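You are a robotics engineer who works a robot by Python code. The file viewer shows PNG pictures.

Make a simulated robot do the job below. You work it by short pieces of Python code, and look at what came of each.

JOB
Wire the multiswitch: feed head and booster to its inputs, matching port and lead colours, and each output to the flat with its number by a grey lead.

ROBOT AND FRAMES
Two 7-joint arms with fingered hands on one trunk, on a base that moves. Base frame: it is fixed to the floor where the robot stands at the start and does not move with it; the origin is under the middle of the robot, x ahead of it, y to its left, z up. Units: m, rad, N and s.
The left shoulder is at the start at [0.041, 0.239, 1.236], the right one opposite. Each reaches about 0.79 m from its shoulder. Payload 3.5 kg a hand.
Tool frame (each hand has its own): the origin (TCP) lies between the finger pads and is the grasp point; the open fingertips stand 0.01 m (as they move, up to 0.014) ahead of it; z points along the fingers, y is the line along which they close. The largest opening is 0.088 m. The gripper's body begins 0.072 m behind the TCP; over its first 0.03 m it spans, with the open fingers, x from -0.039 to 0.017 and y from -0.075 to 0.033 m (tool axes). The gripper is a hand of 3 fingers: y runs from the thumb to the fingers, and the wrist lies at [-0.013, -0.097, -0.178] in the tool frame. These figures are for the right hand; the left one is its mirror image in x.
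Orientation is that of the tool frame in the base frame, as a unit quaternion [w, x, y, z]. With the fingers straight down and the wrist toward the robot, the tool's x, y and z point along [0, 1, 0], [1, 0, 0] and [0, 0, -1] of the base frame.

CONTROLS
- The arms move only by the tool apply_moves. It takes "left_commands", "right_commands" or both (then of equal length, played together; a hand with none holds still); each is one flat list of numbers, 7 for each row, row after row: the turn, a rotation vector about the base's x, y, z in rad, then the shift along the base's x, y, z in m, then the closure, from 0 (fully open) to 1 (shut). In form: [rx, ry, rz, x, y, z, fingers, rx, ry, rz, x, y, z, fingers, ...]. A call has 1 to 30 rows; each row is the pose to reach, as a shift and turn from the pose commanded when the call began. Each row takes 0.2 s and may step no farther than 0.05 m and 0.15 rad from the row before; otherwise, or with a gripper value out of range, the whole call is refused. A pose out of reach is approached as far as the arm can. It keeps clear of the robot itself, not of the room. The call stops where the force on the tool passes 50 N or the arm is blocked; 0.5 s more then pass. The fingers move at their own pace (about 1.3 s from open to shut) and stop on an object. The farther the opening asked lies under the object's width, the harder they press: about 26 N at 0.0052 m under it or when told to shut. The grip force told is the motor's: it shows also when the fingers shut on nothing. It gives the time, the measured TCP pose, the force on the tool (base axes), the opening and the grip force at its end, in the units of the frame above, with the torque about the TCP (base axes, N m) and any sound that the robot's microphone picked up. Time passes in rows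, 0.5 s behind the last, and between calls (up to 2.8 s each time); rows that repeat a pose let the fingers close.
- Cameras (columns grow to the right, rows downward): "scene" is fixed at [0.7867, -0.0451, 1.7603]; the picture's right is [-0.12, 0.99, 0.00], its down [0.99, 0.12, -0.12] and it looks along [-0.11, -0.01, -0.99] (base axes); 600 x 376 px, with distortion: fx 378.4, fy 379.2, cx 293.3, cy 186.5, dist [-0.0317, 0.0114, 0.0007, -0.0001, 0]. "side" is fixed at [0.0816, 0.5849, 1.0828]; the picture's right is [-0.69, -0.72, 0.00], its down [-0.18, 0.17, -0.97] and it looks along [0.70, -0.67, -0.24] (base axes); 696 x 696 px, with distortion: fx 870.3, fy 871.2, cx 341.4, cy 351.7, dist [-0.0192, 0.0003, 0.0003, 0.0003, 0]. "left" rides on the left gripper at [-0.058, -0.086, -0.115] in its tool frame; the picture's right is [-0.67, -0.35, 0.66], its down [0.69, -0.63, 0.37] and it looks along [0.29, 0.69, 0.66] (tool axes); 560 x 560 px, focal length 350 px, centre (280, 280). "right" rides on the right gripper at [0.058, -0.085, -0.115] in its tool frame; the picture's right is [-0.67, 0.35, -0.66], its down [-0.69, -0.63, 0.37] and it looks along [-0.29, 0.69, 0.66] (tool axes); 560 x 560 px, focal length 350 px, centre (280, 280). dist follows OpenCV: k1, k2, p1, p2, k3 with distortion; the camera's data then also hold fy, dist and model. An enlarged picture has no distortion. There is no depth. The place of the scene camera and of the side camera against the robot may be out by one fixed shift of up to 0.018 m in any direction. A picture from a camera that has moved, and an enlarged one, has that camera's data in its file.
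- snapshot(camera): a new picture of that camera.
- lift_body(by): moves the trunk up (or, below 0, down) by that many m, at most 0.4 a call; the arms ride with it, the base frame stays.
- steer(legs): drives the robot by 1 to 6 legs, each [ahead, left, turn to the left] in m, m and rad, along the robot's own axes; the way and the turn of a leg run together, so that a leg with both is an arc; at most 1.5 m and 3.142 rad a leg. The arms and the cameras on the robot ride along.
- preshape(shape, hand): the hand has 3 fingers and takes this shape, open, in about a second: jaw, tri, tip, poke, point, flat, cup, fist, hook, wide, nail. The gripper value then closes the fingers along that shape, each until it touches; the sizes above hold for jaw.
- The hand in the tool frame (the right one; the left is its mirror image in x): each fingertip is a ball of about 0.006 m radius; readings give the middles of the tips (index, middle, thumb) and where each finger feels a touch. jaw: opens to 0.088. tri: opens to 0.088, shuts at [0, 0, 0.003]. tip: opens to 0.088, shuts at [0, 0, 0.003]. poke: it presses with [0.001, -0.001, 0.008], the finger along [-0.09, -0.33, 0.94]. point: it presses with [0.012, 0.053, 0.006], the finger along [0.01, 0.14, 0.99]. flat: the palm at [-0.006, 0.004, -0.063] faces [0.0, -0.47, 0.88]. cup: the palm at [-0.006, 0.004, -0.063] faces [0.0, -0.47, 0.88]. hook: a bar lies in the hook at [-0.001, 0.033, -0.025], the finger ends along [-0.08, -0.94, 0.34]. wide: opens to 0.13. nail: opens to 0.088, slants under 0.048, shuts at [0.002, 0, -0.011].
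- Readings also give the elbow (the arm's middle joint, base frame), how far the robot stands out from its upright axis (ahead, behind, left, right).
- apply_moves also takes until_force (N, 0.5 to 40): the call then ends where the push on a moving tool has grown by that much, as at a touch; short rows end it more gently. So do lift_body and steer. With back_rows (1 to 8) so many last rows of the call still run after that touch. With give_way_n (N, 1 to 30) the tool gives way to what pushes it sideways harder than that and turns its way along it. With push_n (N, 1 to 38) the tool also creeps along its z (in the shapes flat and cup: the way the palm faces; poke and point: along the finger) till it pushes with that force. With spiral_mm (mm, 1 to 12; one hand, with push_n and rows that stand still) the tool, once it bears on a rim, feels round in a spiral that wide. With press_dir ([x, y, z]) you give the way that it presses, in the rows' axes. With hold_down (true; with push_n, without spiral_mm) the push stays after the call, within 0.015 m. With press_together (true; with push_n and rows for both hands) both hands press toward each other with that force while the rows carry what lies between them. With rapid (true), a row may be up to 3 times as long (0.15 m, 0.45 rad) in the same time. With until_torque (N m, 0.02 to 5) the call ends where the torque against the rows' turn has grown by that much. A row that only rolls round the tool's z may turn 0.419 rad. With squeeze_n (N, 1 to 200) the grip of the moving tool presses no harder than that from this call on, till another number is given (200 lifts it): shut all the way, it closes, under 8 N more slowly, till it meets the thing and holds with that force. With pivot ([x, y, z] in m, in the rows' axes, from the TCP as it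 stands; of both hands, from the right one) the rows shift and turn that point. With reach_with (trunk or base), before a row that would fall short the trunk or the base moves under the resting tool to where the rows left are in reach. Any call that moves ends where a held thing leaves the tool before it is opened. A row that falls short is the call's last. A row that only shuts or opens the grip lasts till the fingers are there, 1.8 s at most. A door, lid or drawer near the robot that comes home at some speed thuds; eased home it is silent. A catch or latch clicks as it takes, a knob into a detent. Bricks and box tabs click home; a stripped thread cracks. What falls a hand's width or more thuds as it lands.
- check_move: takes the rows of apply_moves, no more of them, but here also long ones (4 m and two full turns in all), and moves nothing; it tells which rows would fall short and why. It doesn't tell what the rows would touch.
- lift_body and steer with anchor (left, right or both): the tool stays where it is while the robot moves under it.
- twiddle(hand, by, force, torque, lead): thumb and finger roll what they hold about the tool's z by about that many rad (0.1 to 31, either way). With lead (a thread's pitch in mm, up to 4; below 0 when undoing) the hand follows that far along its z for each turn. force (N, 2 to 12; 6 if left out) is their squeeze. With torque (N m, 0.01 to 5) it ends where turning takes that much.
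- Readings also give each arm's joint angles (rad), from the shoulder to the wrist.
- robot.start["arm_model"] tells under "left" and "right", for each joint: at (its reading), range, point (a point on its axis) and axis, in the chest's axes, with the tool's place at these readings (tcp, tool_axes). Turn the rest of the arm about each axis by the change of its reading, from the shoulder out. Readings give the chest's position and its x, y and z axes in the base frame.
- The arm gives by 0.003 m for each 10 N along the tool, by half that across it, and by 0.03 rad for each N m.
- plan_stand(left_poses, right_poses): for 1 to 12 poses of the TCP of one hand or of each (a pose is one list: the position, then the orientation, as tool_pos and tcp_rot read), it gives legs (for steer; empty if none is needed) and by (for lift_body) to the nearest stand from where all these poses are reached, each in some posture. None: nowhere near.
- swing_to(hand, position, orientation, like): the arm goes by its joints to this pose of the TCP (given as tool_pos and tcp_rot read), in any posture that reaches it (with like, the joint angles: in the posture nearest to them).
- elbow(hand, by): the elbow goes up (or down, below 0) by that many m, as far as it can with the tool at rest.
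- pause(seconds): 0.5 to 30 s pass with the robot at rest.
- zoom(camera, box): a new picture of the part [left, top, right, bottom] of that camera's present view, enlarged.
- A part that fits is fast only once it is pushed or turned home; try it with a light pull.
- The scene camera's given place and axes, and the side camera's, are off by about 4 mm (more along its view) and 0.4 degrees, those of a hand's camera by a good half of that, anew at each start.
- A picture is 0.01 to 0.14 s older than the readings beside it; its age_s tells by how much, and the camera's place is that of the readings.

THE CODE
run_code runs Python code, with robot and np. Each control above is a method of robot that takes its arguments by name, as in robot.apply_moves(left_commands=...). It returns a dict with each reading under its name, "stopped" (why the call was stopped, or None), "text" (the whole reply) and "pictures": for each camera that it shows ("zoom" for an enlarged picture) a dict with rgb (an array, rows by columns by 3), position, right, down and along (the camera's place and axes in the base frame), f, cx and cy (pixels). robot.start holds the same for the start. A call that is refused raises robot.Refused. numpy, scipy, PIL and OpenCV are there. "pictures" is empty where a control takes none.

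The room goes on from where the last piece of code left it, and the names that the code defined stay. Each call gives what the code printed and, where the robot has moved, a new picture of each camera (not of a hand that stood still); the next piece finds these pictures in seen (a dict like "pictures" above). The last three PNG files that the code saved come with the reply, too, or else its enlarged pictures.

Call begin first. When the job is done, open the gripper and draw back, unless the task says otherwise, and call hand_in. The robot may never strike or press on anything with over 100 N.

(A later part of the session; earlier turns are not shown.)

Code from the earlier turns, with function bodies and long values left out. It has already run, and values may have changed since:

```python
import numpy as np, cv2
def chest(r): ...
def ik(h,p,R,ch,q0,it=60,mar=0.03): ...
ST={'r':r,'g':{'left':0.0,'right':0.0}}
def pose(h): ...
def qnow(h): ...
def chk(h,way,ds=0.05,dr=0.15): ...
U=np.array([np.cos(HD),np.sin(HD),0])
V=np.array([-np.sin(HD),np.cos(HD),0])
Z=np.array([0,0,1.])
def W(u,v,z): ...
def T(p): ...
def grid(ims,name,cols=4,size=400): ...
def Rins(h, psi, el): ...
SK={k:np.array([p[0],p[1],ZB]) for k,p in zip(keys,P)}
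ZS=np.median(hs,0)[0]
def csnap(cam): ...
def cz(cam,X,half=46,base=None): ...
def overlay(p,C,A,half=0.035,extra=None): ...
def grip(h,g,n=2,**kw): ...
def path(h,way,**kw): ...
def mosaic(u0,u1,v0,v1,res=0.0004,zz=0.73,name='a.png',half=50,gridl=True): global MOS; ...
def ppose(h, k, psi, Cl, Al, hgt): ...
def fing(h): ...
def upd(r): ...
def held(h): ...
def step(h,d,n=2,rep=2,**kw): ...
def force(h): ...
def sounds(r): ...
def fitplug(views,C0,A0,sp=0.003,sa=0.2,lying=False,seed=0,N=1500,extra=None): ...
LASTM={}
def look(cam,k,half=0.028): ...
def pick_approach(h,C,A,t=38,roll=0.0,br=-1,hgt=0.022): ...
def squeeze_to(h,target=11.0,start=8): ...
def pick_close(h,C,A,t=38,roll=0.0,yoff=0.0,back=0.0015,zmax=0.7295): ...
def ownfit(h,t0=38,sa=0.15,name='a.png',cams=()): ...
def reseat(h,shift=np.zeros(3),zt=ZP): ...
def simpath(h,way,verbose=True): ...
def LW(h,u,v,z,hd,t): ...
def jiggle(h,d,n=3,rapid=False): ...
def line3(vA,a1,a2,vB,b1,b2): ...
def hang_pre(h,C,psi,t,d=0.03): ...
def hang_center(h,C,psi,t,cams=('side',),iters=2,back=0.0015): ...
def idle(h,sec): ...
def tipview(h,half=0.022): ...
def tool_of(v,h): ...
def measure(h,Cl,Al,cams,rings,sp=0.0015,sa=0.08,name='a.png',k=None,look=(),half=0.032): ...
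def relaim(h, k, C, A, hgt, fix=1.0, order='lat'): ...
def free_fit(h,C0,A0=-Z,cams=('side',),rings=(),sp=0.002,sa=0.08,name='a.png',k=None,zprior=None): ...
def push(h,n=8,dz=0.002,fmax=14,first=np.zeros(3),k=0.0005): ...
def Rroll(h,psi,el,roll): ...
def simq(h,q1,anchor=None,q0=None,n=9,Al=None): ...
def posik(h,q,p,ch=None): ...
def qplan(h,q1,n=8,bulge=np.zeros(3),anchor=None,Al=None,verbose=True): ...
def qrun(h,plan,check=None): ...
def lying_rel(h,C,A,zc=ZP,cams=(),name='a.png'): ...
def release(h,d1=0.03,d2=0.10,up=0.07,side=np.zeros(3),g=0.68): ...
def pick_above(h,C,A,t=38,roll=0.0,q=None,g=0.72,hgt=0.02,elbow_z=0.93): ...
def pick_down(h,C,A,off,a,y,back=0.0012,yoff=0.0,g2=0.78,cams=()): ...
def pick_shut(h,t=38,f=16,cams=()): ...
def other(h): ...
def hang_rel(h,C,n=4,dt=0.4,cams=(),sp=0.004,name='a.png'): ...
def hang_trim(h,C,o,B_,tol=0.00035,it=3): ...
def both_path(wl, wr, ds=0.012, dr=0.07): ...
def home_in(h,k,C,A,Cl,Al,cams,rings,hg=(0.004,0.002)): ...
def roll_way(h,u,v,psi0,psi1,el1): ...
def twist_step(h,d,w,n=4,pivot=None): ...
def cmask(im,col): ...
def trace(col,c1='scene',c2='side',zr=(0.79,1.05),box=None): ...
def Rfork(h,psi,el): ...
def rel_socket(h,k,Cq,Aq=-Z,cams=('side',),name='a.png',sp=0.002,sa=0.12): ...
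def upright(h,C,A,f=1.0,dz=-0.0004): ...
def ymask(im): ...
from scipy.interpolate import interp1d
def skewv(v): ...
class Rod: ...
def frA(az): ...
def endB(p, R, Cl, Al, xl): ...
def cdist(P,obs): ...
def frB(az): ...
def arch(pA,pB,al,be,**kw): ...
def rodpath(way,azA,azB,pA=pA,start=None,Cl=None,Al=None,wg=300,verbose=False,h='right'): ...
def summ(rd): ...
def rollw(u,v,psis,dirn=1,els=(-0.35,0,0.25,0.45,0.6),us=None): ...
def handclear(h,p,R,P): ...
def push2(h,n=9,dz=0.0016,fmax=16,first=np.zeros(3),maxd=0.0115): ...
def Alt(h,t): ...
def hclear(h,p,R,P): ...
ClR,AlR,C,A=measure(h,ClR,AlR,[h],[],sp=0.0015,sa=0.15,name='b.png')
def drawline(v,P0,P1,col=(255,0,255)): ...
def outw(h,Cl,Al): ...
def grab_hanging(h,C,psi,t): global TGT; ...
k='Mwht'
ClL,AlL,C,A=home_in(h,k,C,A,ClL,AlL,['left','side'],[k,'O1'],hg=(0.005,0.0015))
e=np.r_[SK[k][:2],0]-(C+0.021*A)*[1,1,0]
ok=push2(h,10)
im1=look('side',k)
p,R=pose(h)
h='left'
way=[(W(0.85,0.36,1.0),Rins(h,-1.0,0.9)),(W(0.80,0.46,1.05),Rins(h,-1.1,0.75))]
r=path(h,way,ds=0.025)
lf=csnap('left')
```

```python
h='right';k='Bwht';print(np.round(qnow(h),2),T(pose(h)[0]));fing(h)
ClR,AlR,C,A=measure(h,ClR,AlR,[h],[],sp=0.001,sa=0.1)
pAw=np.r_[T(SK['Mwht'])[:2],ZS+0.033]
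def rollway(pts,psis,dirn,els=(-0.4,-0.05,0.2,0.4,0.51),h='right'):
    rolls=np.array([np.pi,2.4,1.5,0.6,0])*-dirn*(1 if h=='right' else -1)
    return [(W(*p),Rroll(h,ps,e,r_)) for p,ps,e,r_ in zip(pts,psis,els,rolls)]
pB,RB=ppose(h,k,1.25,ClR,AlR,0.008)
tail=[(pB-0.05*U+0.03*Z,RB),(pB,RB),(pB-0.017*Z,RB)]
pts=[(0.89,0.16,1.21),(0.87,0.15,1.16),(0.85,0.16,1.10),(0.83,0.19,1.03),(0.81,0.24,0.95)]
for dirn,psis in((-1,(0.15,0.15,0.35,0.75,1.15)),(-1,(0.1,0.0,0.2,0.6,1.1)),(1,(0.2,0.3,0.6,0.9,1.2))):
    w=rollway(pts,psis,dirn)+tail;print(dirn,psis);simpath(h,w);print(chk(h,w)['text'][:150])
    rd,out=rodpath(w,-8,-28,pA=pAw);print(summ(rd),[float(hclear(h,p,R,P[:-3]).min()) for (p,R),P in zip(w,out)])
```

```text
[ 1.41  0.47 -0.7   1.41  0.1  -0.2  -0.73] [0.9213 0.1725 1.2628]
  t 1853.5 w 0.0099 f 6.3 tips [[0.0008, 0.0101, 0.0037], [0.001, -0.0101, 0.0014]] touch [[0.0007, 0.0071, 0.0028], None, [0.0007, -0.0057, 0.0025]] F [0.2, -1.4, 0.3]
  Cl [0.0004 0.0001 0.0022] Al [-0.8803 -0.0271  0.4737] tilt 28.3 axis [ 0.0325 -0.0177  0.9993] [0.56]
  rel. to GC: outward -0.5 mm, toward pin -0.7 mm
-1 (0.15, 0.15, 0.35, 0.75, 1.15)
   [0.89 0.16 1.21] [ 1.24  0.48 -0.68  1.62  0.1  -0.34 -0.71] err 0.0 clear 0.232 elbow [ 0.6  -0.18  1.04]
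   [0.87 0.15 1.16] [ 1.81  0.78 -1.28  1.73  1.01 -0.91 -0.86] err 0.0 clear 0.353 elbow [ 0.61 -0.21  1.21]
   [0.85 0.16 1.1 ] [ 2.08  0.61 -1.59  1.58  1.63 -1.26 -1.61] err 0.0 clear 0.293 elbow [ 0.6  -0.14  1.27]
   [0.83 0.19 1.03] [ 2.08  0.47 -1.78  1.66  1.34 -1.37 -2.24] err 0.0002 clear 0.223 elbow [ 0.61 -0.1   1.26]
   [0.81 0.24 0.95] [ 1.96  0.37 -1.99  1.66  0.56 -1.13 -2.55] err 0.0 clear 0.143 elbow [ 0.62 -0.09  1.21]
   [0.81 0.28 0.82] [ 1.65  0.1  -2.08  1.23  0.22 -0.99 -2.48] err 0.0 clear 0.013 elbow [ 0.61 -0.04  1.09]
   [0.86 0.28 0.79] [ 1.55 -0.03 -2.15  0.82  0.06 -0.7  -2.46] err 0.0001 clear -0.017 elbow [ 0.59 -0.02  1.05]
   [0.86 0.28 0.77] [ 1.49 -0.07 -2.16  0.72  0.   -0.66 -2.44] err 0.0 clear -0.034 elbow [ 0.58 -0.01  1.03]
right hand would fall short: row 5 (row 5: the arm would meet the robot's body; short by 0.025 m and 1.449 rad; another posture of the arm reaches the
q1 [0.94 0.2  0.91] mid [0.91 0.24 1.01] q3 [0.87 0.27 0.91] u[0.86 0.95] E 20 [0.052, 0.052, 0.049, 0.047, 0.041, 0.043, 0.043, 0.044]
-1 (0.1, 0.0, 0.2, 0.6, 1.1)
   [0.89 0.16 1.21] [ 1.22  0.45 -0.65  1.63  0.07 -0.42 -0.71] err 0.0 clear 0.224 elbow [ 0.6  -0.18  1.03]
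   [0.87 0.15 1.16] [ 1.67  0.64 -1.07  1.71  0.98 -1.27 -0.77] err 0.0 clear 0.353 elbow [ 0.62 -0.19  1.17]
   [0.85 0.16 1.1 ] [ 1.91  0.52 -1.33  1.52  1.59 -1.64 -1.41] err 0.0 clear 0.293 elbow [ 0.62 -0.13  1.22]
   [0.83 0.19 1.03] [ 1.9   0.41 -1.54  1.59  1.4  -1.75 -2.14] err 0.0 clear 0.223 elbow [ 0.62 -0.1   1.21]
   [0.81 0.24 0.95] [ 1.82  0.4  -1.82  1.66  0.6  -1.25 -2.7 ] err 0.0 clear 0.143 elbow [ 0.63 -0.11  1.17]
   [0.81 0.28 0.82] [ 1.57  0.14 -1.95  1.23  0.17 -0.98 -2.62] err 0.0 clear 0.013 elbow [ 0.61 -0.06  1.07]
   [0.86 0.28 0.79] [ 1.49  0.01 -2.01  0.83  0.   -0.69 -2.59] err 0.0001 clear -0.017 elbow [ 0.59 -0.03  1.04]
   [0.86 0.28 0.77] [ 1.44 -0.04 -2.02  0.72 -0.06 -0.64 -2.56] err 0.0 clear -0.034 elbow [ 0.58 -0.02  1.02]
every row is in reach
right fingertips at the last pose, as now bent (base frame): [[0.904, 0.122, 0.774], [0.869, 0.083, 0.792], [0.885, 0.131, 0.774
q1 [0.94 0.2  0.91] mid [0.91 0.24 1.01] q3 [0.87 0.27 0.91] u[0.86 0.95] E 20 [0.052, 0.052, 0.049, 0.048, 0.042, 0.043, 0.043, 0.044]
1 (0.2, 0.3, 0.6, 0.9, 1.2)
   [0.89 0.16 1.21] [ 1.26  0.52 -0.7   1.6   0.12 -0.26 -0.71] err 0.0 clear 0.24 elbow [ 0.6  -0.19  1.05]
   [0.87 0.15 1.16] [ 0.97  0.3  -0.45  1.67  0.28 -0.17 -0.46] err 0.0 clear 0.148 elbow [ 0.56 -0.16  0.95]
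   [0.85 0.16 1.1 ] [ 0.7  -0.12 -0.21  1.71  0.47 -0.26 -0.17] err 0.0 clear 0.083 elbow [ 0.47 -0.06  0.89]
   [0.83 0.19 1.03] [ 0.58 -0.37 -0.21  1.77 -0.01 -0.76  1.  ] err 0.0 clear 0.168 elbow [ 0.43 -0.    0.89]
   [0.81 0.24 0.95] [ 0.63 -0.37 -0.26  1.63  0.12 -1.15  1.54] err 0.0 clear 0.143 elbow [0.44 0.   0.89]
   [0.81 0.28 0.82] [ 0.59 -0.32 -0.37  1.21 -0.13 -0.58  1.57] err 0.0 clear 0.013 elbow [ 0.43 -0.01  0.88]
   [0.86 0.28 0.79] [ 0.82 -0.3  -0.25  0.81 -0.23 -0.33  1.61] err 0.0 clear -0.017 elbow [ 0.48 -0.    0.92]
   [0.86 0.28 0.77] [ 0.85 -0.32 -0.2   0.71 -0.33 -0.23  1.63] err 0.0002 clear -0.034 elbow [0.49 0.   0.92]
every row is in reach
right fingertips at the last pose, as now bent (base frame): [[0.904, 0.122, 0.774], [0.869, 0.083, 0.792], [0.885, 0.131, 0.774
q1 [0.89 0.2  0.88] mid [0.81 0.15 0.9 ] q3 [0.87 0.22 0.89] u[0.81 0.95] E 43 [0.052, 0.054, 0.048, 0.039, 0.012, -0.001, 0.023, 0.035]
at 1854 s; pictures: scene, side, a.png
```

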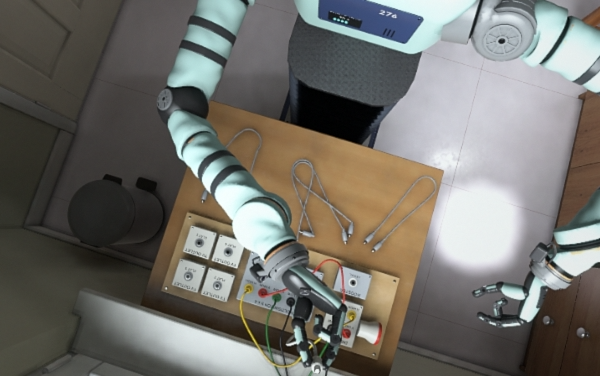

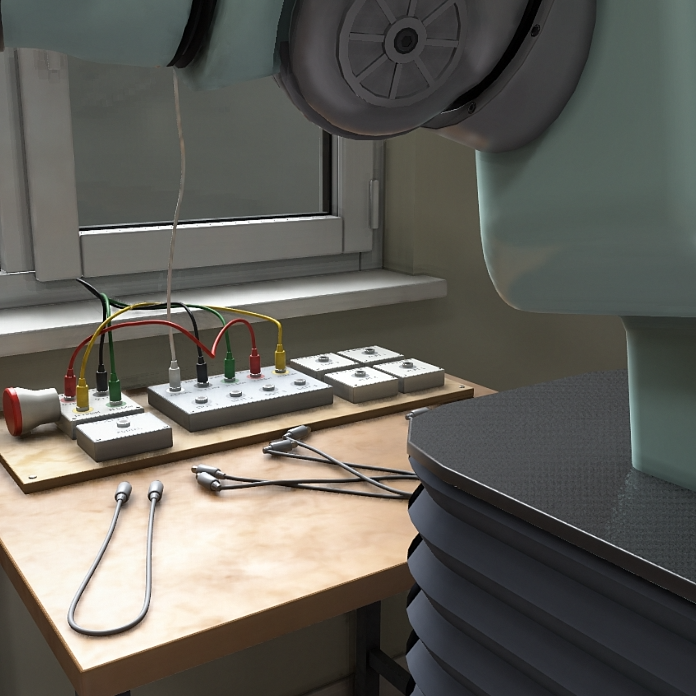

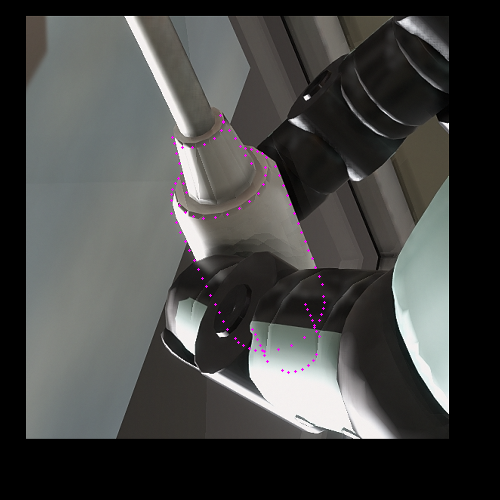

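```python
w=rollway(pts,(0.1,0.0,0.2,0.6,1.1),-1)
for x in w:
    r=path(h,[x],ds=0.015,dr=0.09);held(h);print(np.round(qnow(h),2),np.round(force(h),1),r['right_gripper_width'],r['right_finger_force'],sounds(r))
ClR,AlR,C,A=measure(h,ClR,AlR,[h,'side'],[],sp=0.001,sa=0.15)
redP=trace('red','right','side')
```

```text
[ 1.23  0.46 -0.65  1.65  0.08 -0.43 -0.7 ] [-0.4 -0.7  0.8] 0.0099 6.8 []
[ 1.65  0.63 -1.03  1.72  0.99 -1.29 -0.78] [ 1.   0.2 -0.2] 0.0079 6.6 []
[ 1.88  0.53 -1.29  1.54  1.58 -1.67 -1.41] [-0.2 -0.3 -1.1] 0.0075 6.5 []
[ 1.89  0.41 -1.51  1.61  1.4  -1.78 -2.14] [-0.3  0.3 -0.4] 0.0076 6.3 []
[ 1.81  0.41 -1.81  1.67  0.6  -1.26 -2.7 ] [ 1.1 -0.3 -0.1] 0.0089 7.0 []
  Cl [-0.0004  0.0017  0.0039] Al [-0.9121 -0.084   0.4012] tilt 23.7 axis [-0.1167 -0.0389 -0.9924] [0.82, 0.35]
  rel. to GC: outward 0.6 mm, toward pin 0.5 mm
[0.865 0.327 0.85 ] 12 u range [0.862 0.867]
[0.977 0.305 0.796] 5 u range [0.975 0.982]
[0.905 0.28  0.855] 7 u range [0.903 0.909]
[0.817 0.22  0.858] 314 u range [0.812 0.825]
[0.817 0.2   0.839] 247 u range [0.812 0.827]
[0.834 0.186 0.827] 81 u range [0.821 0.852]
at 1867 s; pictures: scene, right, side, a.png
```

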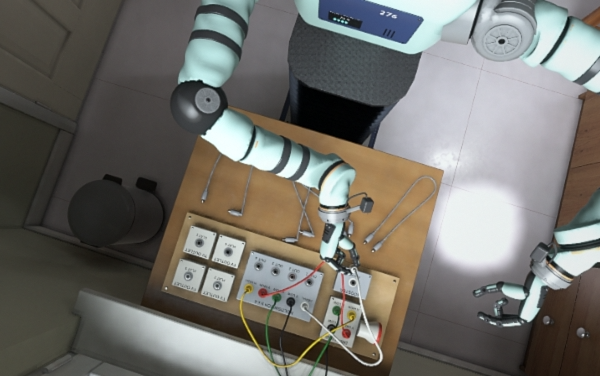

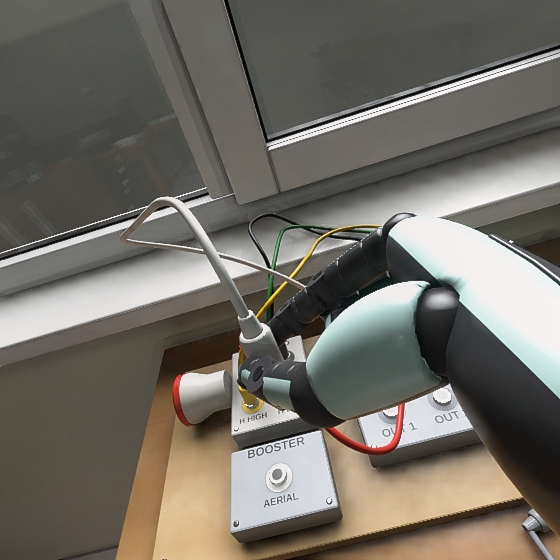

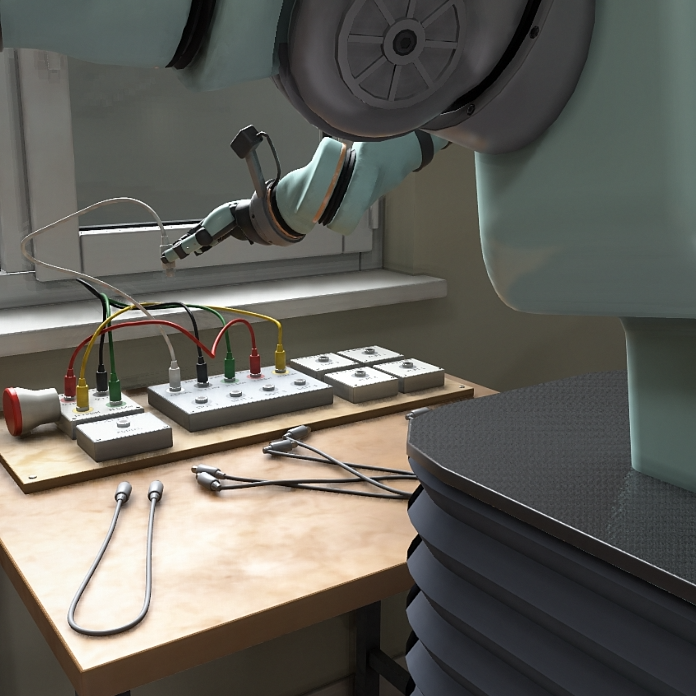

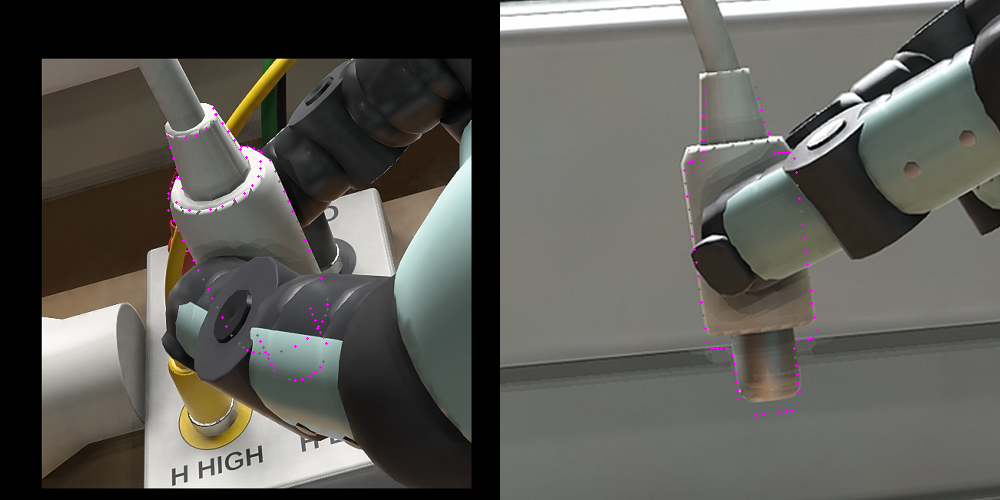

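```python
redC=np.array([(0.979,0.3,0.80),(0.969,0.285,0.831),(0.914,0.26,0.856),(0.851,0.241,0.868),(0.82,0.224,0.862),(0.813,0.21,0.85),(0.818,0.197,0.837),(0.836,0.186,0.826),(0.87,0.165,0.822),(0.91,0.125,0.83),(0.942,0.077,0.82),(0.951,0.068,0.795)])
redD=interp1d(np.arange(len(redC)),redC,axis=0)(np.linspace(0,len(redC)-1,100))
ClR,AlR,C,A=measure(h,ClR,AlR,[h],[],sp=0.001,sa=0.1,name='b.png')
for psi in(0.9,1.0,1.1,1.2,1.3,1.4):
    p,R=ppose(h,k,psi,ClR,AlR,0.006)
    q,e=ik(h,p-0.015*Z,R,chest(ST['r']),qnow(h))
    print(psi,[hclear(h,p+d,R,redD).min() for d in(-0.07*U+0.06*Z,-0.07*U+0.005*Z,-0.035*U,0*U,-0.015*Z)],np.round(q,2),round(e,4))
```

```text
Cl [0.0002 0.0003 0.0019] Al [-0.9139 -0.0745  0.3991] tilt 23.6 axis [-0.1094 -0.0457 -0.993 ] [0.83]
  rel. to GC: outward -0.9 mm, toward pin -0.7 mm
0.9 [np.float64(0.024), np.float64(0.016), np.float64(-0.006), np.float64(-0.012), np.float64(-0.007)] [ 1.36 -0.24 -2.    0.51  0.27 -1.01 -2.56] 0.0001
1.0 [np.float64(0.016), np.float64(0.01), np.float64(-0.011), np.float64(-0.01), np.float64(-0.004)] [ 1.38 -0.16 -2.    0.61  0.15 -0.95 -2.53] 0.0
1.1 [np.float64(0.007), np.float64(0.004), np.float64(-0.015), np.float64(-0.006), np.float64(0.0)] [ 1.38 -0.11 -2.    0.67  0.01 -0.86 -2.5 ] 0.0002
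1.2 [np.float64(-0.0), np.float64(-0.001), np.float64(-0.015), np.float64(-0.005), np.float64(0.002)] [ 1.38 -0.06 -1.99  0.68 -0.16 -0.76 -2.45] 0.0
1.3 [np.float64(-0.005), np.float64(-0.006), np.float64(-0.013), np.float64(-0.005), np.float64(0.003)] [ 1.36 -0.03 -1.96  0.66 -0.39 -0.64 -2.37] 0.0
1.4 [np.float64(-0.01), np.float64(-0.012), np.float64(-0.011), np.float64(-0.007), np.float64(0.001)] [ 1.33 -0.02 -1.88  0.6  -0.73 -0.5  -2.24] 0.0
at 1867 s; pictures: b.png
```

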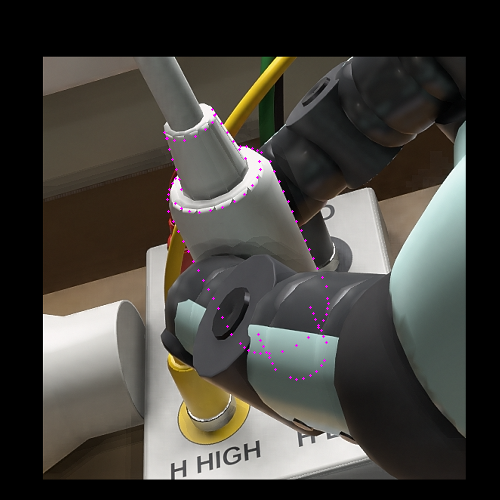

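```python
psi=1.15
pB,RB=ppose(h,k,psi,ClR,AlR,0.009)
w=[(pB-0.085*U+0.08*Z-0.01*V,RB),(pB-0.085*U+0.003*Z,RB)]
simpath(h,w+[(pB,RB)])
r=path(h,w,ds=0.012,dr=0.08);held(h);print(np.round(force(h),1))
r=path(h,[(pB,RB)],ds=0.008,until_force=4);held(h);print(np.round(force(h),1),np.round(qnow(h),2));upd(robot.pause(seconds=0.5))
ClR,AlR,C,A=measure(h,ClR,AlR,[h,'side'],[k],k=k,sp=0.002)
```

```text
[0.77 0.27 0.87] [ 1.6   0.22 -1.88  1.54  0.31 -1.38 -2.53] err 0.0 clear 0.114 elbow [ 0.62 -0.07  1.09]
   [0.77 0.28 0.79] [ 1.46  0.07 -1.97  1.25  0.16 -1.29 -2.46] err 0.0 clear 0.037 elbow [ 0.59 -0.05  1.03]
   [0.86 0.28 0.79] [ 1.47 -0.04 -2.05  0.8   0.05 -0.87 -2.45] err 0.0001 clear -0.016 elbow [ 0.58 -0.02  1.03]
[-1.   0.1 -0.4]
[-0.8 -0.1  0. ] [ 1.45 -0.03 -2.    0.82  0.02 -0.89 -2.49]
  right shift [0. 0. 0.] []
  Cl [0.0008 0.002  0.0041] Al [-0.9295 -0.0223  0.3682] tilt 21.6 axis [ 0.0332 -0.0523 -0.9981] [0.54, 0.68]
  tip - socket (mm) [2.6 2.4 7.3]
  rel. to GC: outward 1.3 mm, toward pin -0.4 mm
at 1875 s; pictures: scene, right, side, a.png
```

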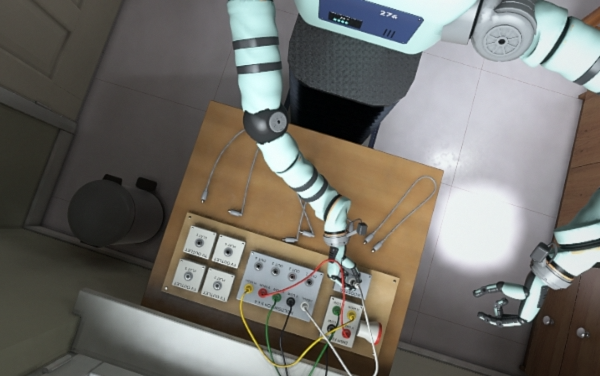

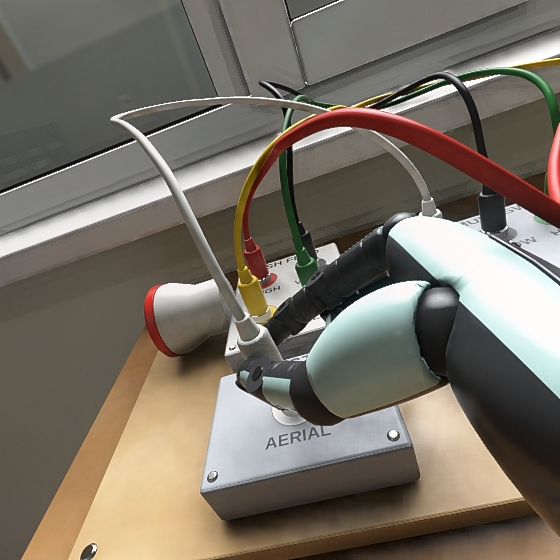

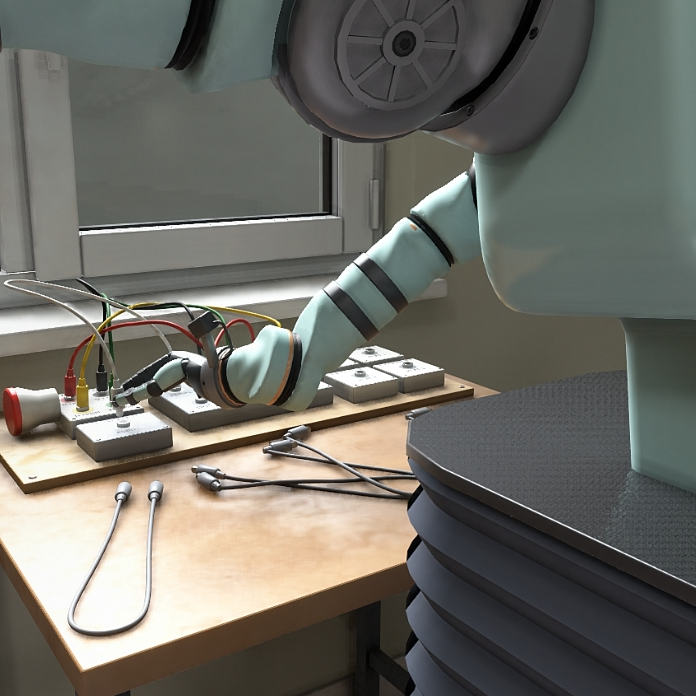

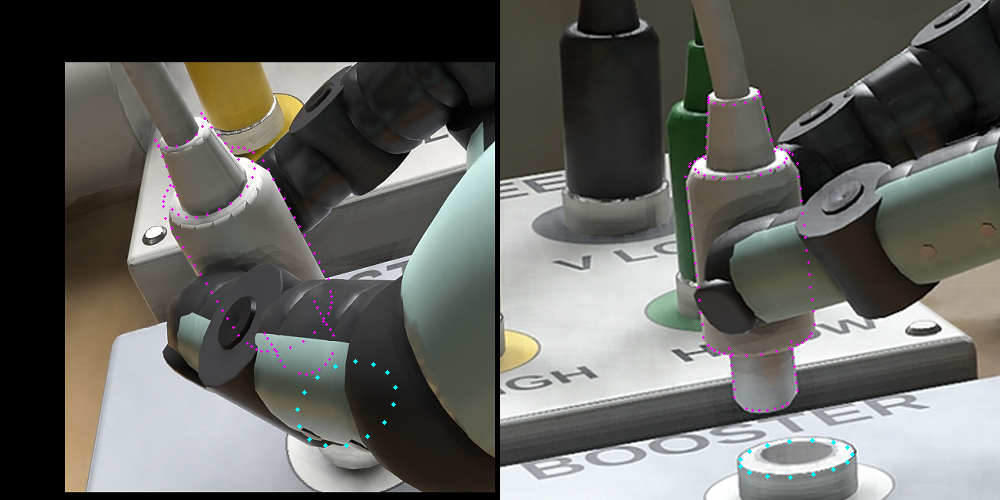

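```python
r=grip(h,1.0,3,squeeze_n=13);fing(h)
def measure2(h,Cl,Al,k,cams=('side','scene'),d0=np.zeros(3),name='a.png',sp=0.0015):
    v=cz(h,pose(h)[0],70);p,R=tool_of(v,h)
    Cw,Aw,s=fitplug([v],p+R@Cl,R@Al,sp=0.001,sa=0.08);Cl=R.T@(Cw-p);Al=R.T@Aw
    vw=[cz(c,Cw,58 if c!='scene' else 50) for c in cams]
    ex=lambda C_,A_:0.004*np.sum(((A_-Aw)/0.025)**2,1)+0.002*np.sum(((C_-Cw-d0)/0.002)**2,1)
    C,A,s2=fitplug(vw,Cw+d0,Aw,sp=sp,sa=0.03,N=1400,extra=ex)
    LASTM['p']=p+(C-Cw)
    print('  Cl',Cl,'tilt %.1f'%np.degrees(np.arctan2(Al[2],abs(Al[0]))),'outw %.1f pin %.1f'%outw(h,Cl,Al),s,'axis(hand)',T(Aw),'| fixed cams: shift',np.round(T(C-Cw)*1000,1),'axis',T(A),s2)
    print('  tip - socket (mm)',np.round(T(C+0.021*A-np.r_[SK[k][:2],ZS])*1000,1))
    ring=np.r_[SK[k][:2],ZS]+0.007*np.array([[np.cos(a_),np.sin(a_),0] for a_ in np.linspace(0,6.28,16)])
    grid([overlay(v,Cw,Aw,0.032)]+[overlay(x,C,A,0.032,ring) for x in vw],name,len(vw)+1,440)
    return Cl,Al,C,A,C-Cw
ClR,AlR,C,A,d0=measure2(h,ClR,AlR,k)
```

```text
t 1876.2 w 0.0079 f 6.1 tips [[0.0008, 0.0095, 0.0041], [0.0014, -0.0108, 0.0032]] touch [[0.0008, 0.0071, 0.0023], None, [0.0016, -0.0068, 0.0027]] F [0.08, 0.04, -0.21]
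  Cl [-0.0002  0.0004  0.0032] tilt 20.3 outw 0.1 pin 0.2 [0.46] axis(hand) [ 0.0035 -0.0643 -0.9979] | fixed cams: shift [0.4 0.9 1.1] axis [ 0.0174 -0.0427 -0.9989] [0.67, 0.51]
  tip - socket (mm) [0.7 3.1 7.7]
at 1876 s; pictures: scene, side, a.png
```

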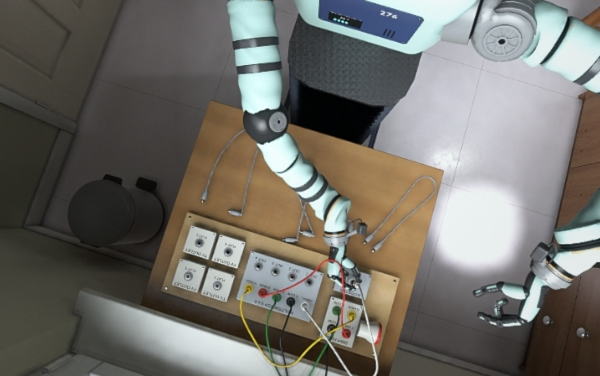

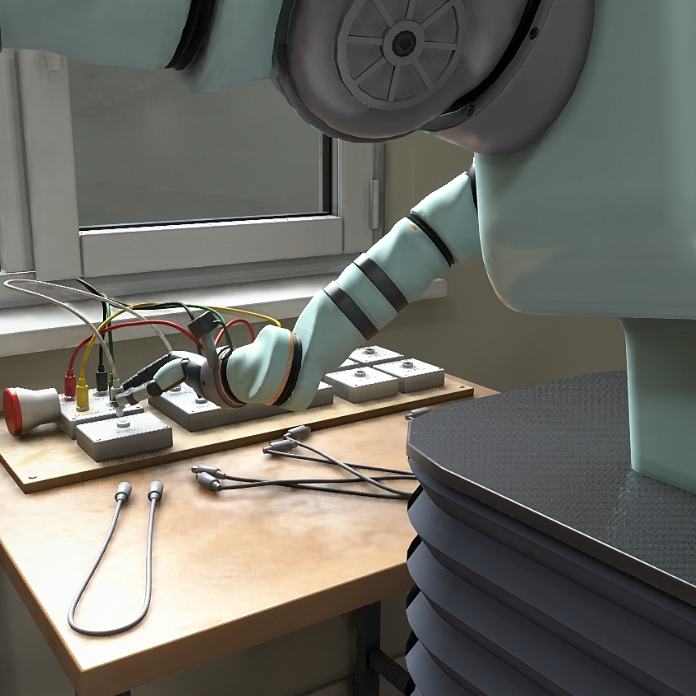

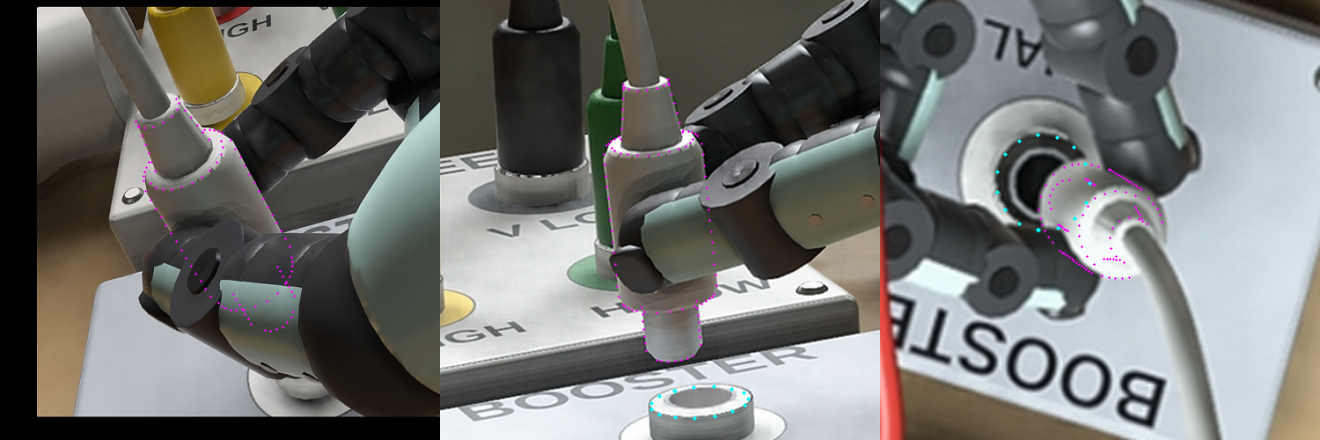

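```python
relaim(h,k,C,A,0.0015,fix=0.4);upd(robot.pause(seconds=0.5))
ClR,AlR,C,A,d0=measure2(h,ClR,AlR,k,d0=d0,name='b.png')
e=np.r_[SK[k][:2],0]-(C+0.021*A)*[1,1,0];hg=(C+0.021*A)[2]-ZS
if np.linalg.norm(e)>0.0008: step(h,0.8*e);e*=0
step(h,0.8*e-(hg+0.0018)*Z,n=3);print(np.round(force(h),1));upd(robot.pause(seconds=0.5))
ClR,AlR,C,A,d0=measure2(h,ClR,AlR,k,d0=d0)
```

```text
moved [-0.5 -3.5 -6.2] F [-0.4  0.3  0. ] None
  Cl [0.0002 0.     0.0027] tilt 20.3 outw -0.2 pin -0.3 [0.46] axis(hand) [-0.0068 -0.05   -0.9987] | fixed cams: shift [2.7 0.3 0.7] axis [ 0.0039 -0.0489 -0.9988] [0.68, 0.51]
  tip - socket (mm) [ 1.  -0.   1.7]
[ 0.4 -0.   1.3]
  Cl [ 0.0007 -0.0001  0.0026] tilt 22.0 outw -0.1 pin -0.8 [0.44] axis(hand) [ 0.0026 -0.0209 -0.9998] | fixed cams: shift [ 2.3  0.3 -0.2] axis [ 0.0132 -0.0245 -0.9996] [0.67, 0.53]
  tip - socket (mm) [ 0.3 -0.3 -0.5]
at 1880 s; pictures: scene, right, side, b.png, a.png
```

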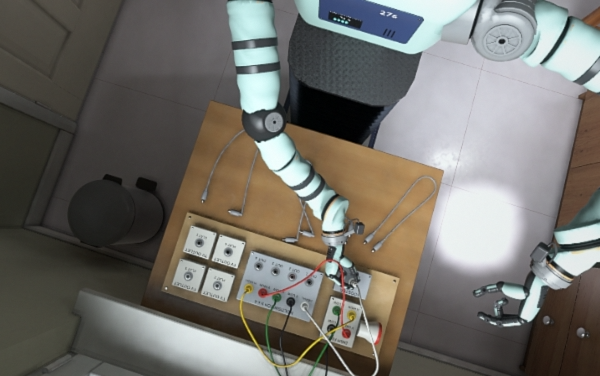

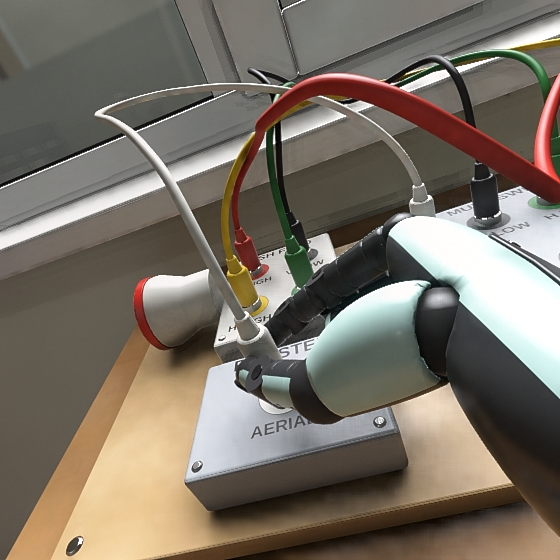

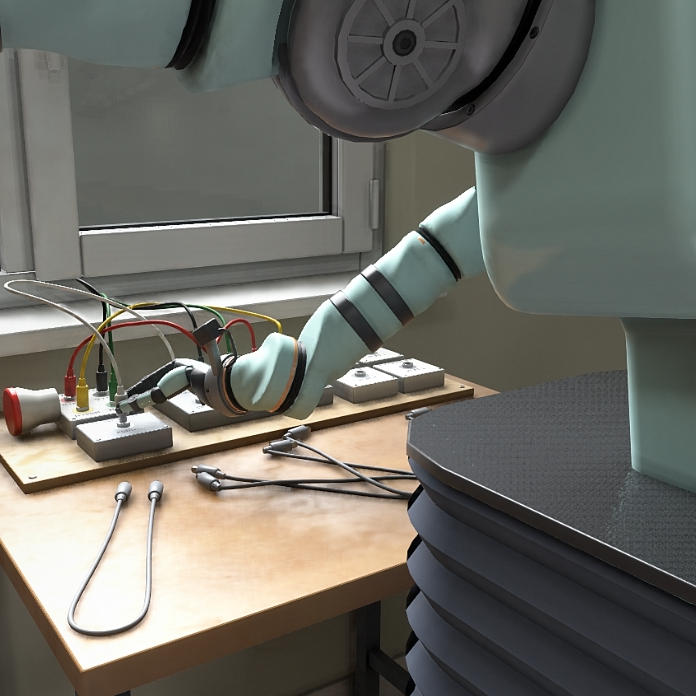

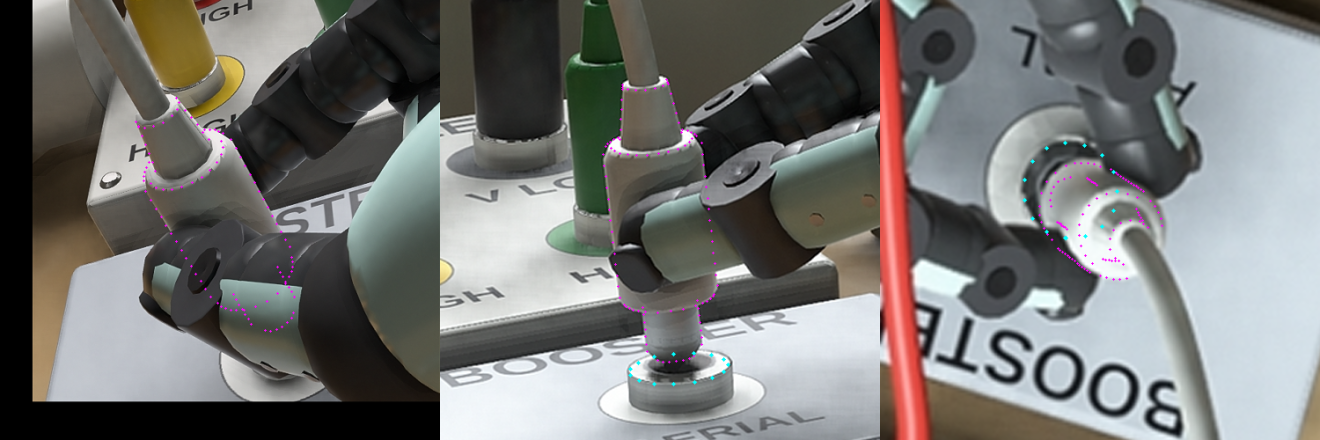

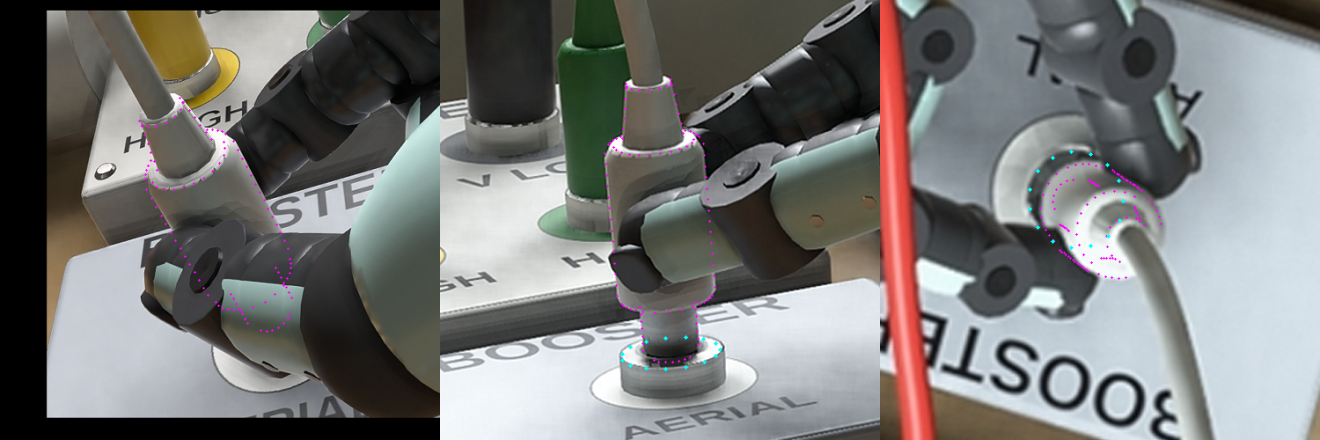

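```python
grip(h,1.0,2,squeeze_n=14)
ok=push2(h,10,first=-0.0004*V-0.0001*U);print(ok)
grid([look('side',k),look('scene',k)],'a.png',2,500)
```

```text
0 dz -1.5 F [ 0.1 -0.3  2.3] w 0.0083 f 10.4 [] 
  1 dz -1.5 F [ 0.1 -0.6  3.5] w 0.0080 f 13.7 [] 
  2 dz -1.9 F [ 1.  -0.1  5.4] w 0.0084 f 13.7 [] 
  3 dz -2.3 F [ 0.3 -0.1  6.9] w 0.0085 f 14.4 [] 
  4 dz -5.3 F [-2.2  0.4  8.7] w 0.0085 f 14.0 [] 
  5 dz -5.8 F [-1.8  0.2 10.3] w 0.0088 f 14.2 [] 
  6 dz -9.6 F [ 0.4 -1.   7.6] w 0.0088 f 13.8 [] 
  7 dz -9.9 F [ 2.5 -1.   7.5] w 0.0090 f 14.0 [] 
  8 dz -9.9 F [ 1.5 -1.3  8.5] w 0.0094 f 14.0 [] 
  9 dz -12.9 F [ 1.  -0.7  9.3] w 0.0092 f 15.0 ['heard: snap'] 
True
at 1891 s; pictures: scene, right, side, a.png
```

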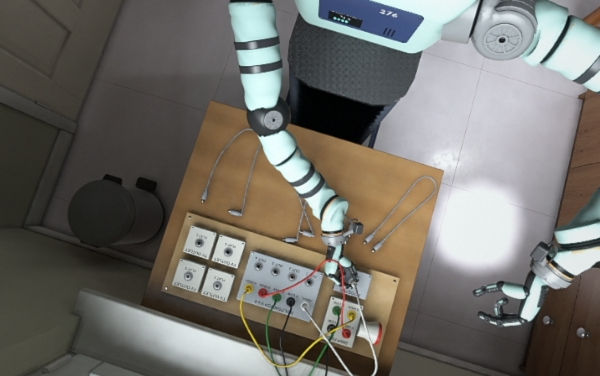

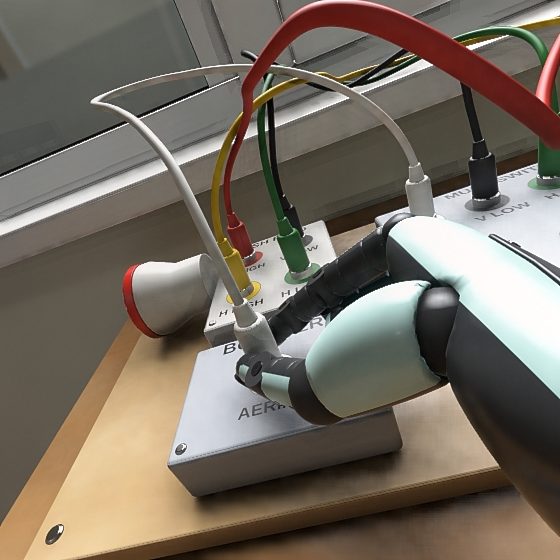

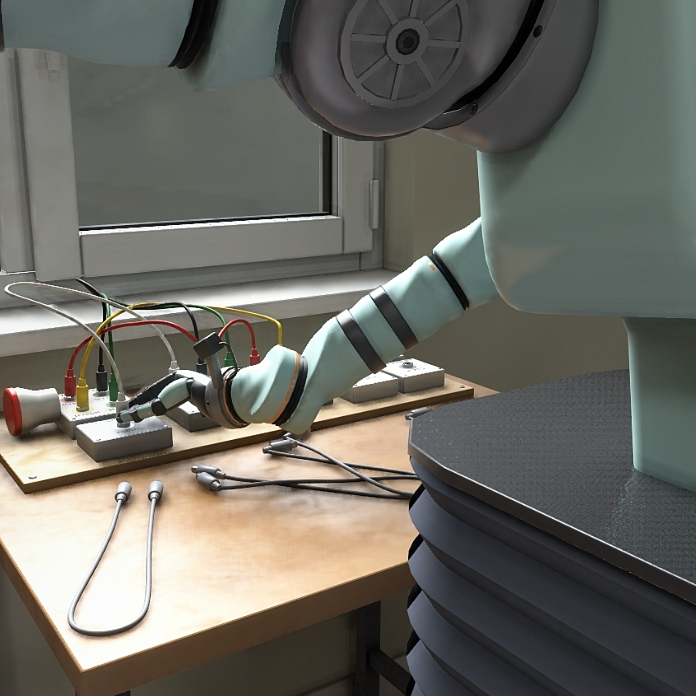

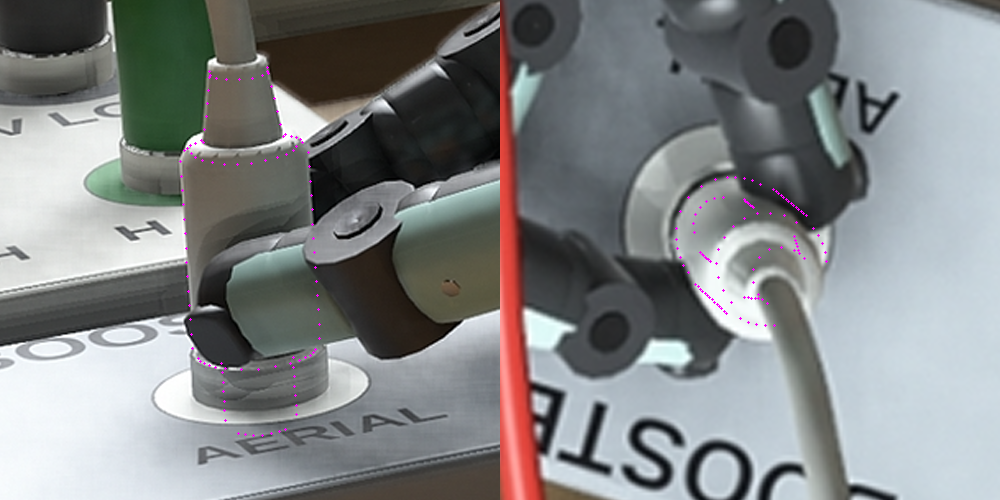

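```python
r=step(h,-0.0013*Z);print(np.round(force(h),1),sounds(r))
step(h,0.004*Z,rep=1);grip(h,0.73,4);fing(h)
p,R=pose(h)
r=path(h,[(p+0.004*Z,R),(p-0.028*R[:,2]+0.002*Z,R),(p-0.028*R[:,2]-0.08*U+0.004*Z,R),(p-0.028*R[:,2]-0.09*U+0.05*Z,R)],ds=0.01,until_force=3);print(np.round(force(h),1),r['stopped'])
if not r['stopped']:
    r=path(h,[(W(0.74,0.15,0.92),R),(W(0.76,-0.08,0.98),R)],ds=0.025);print(np.round(qnow(h),2))
grid([look('side',k),look('scene',k)],'b.png',2,500)
mosaic(0.52,1.10,-0.22,0.44,0.00055,name='a.png')
```

```text
[ 1.1 -0.5 12.4] []
  t 1895.6 w 0.0255 f 0.0 tips [[0.0008, 0.0183, 0.003], [-0.0009, -0.019, 0.0022]] touch None F [0.31, 0.17, 0.44]
off by 0.0042 0.004
[1.  0.7 0.3] None
[ 1.55  1.52 -1.86  2.26 -0.32 -0.75 -2.66]
at 1907 s; pictures: scene, right, side, b.png, a.png
```

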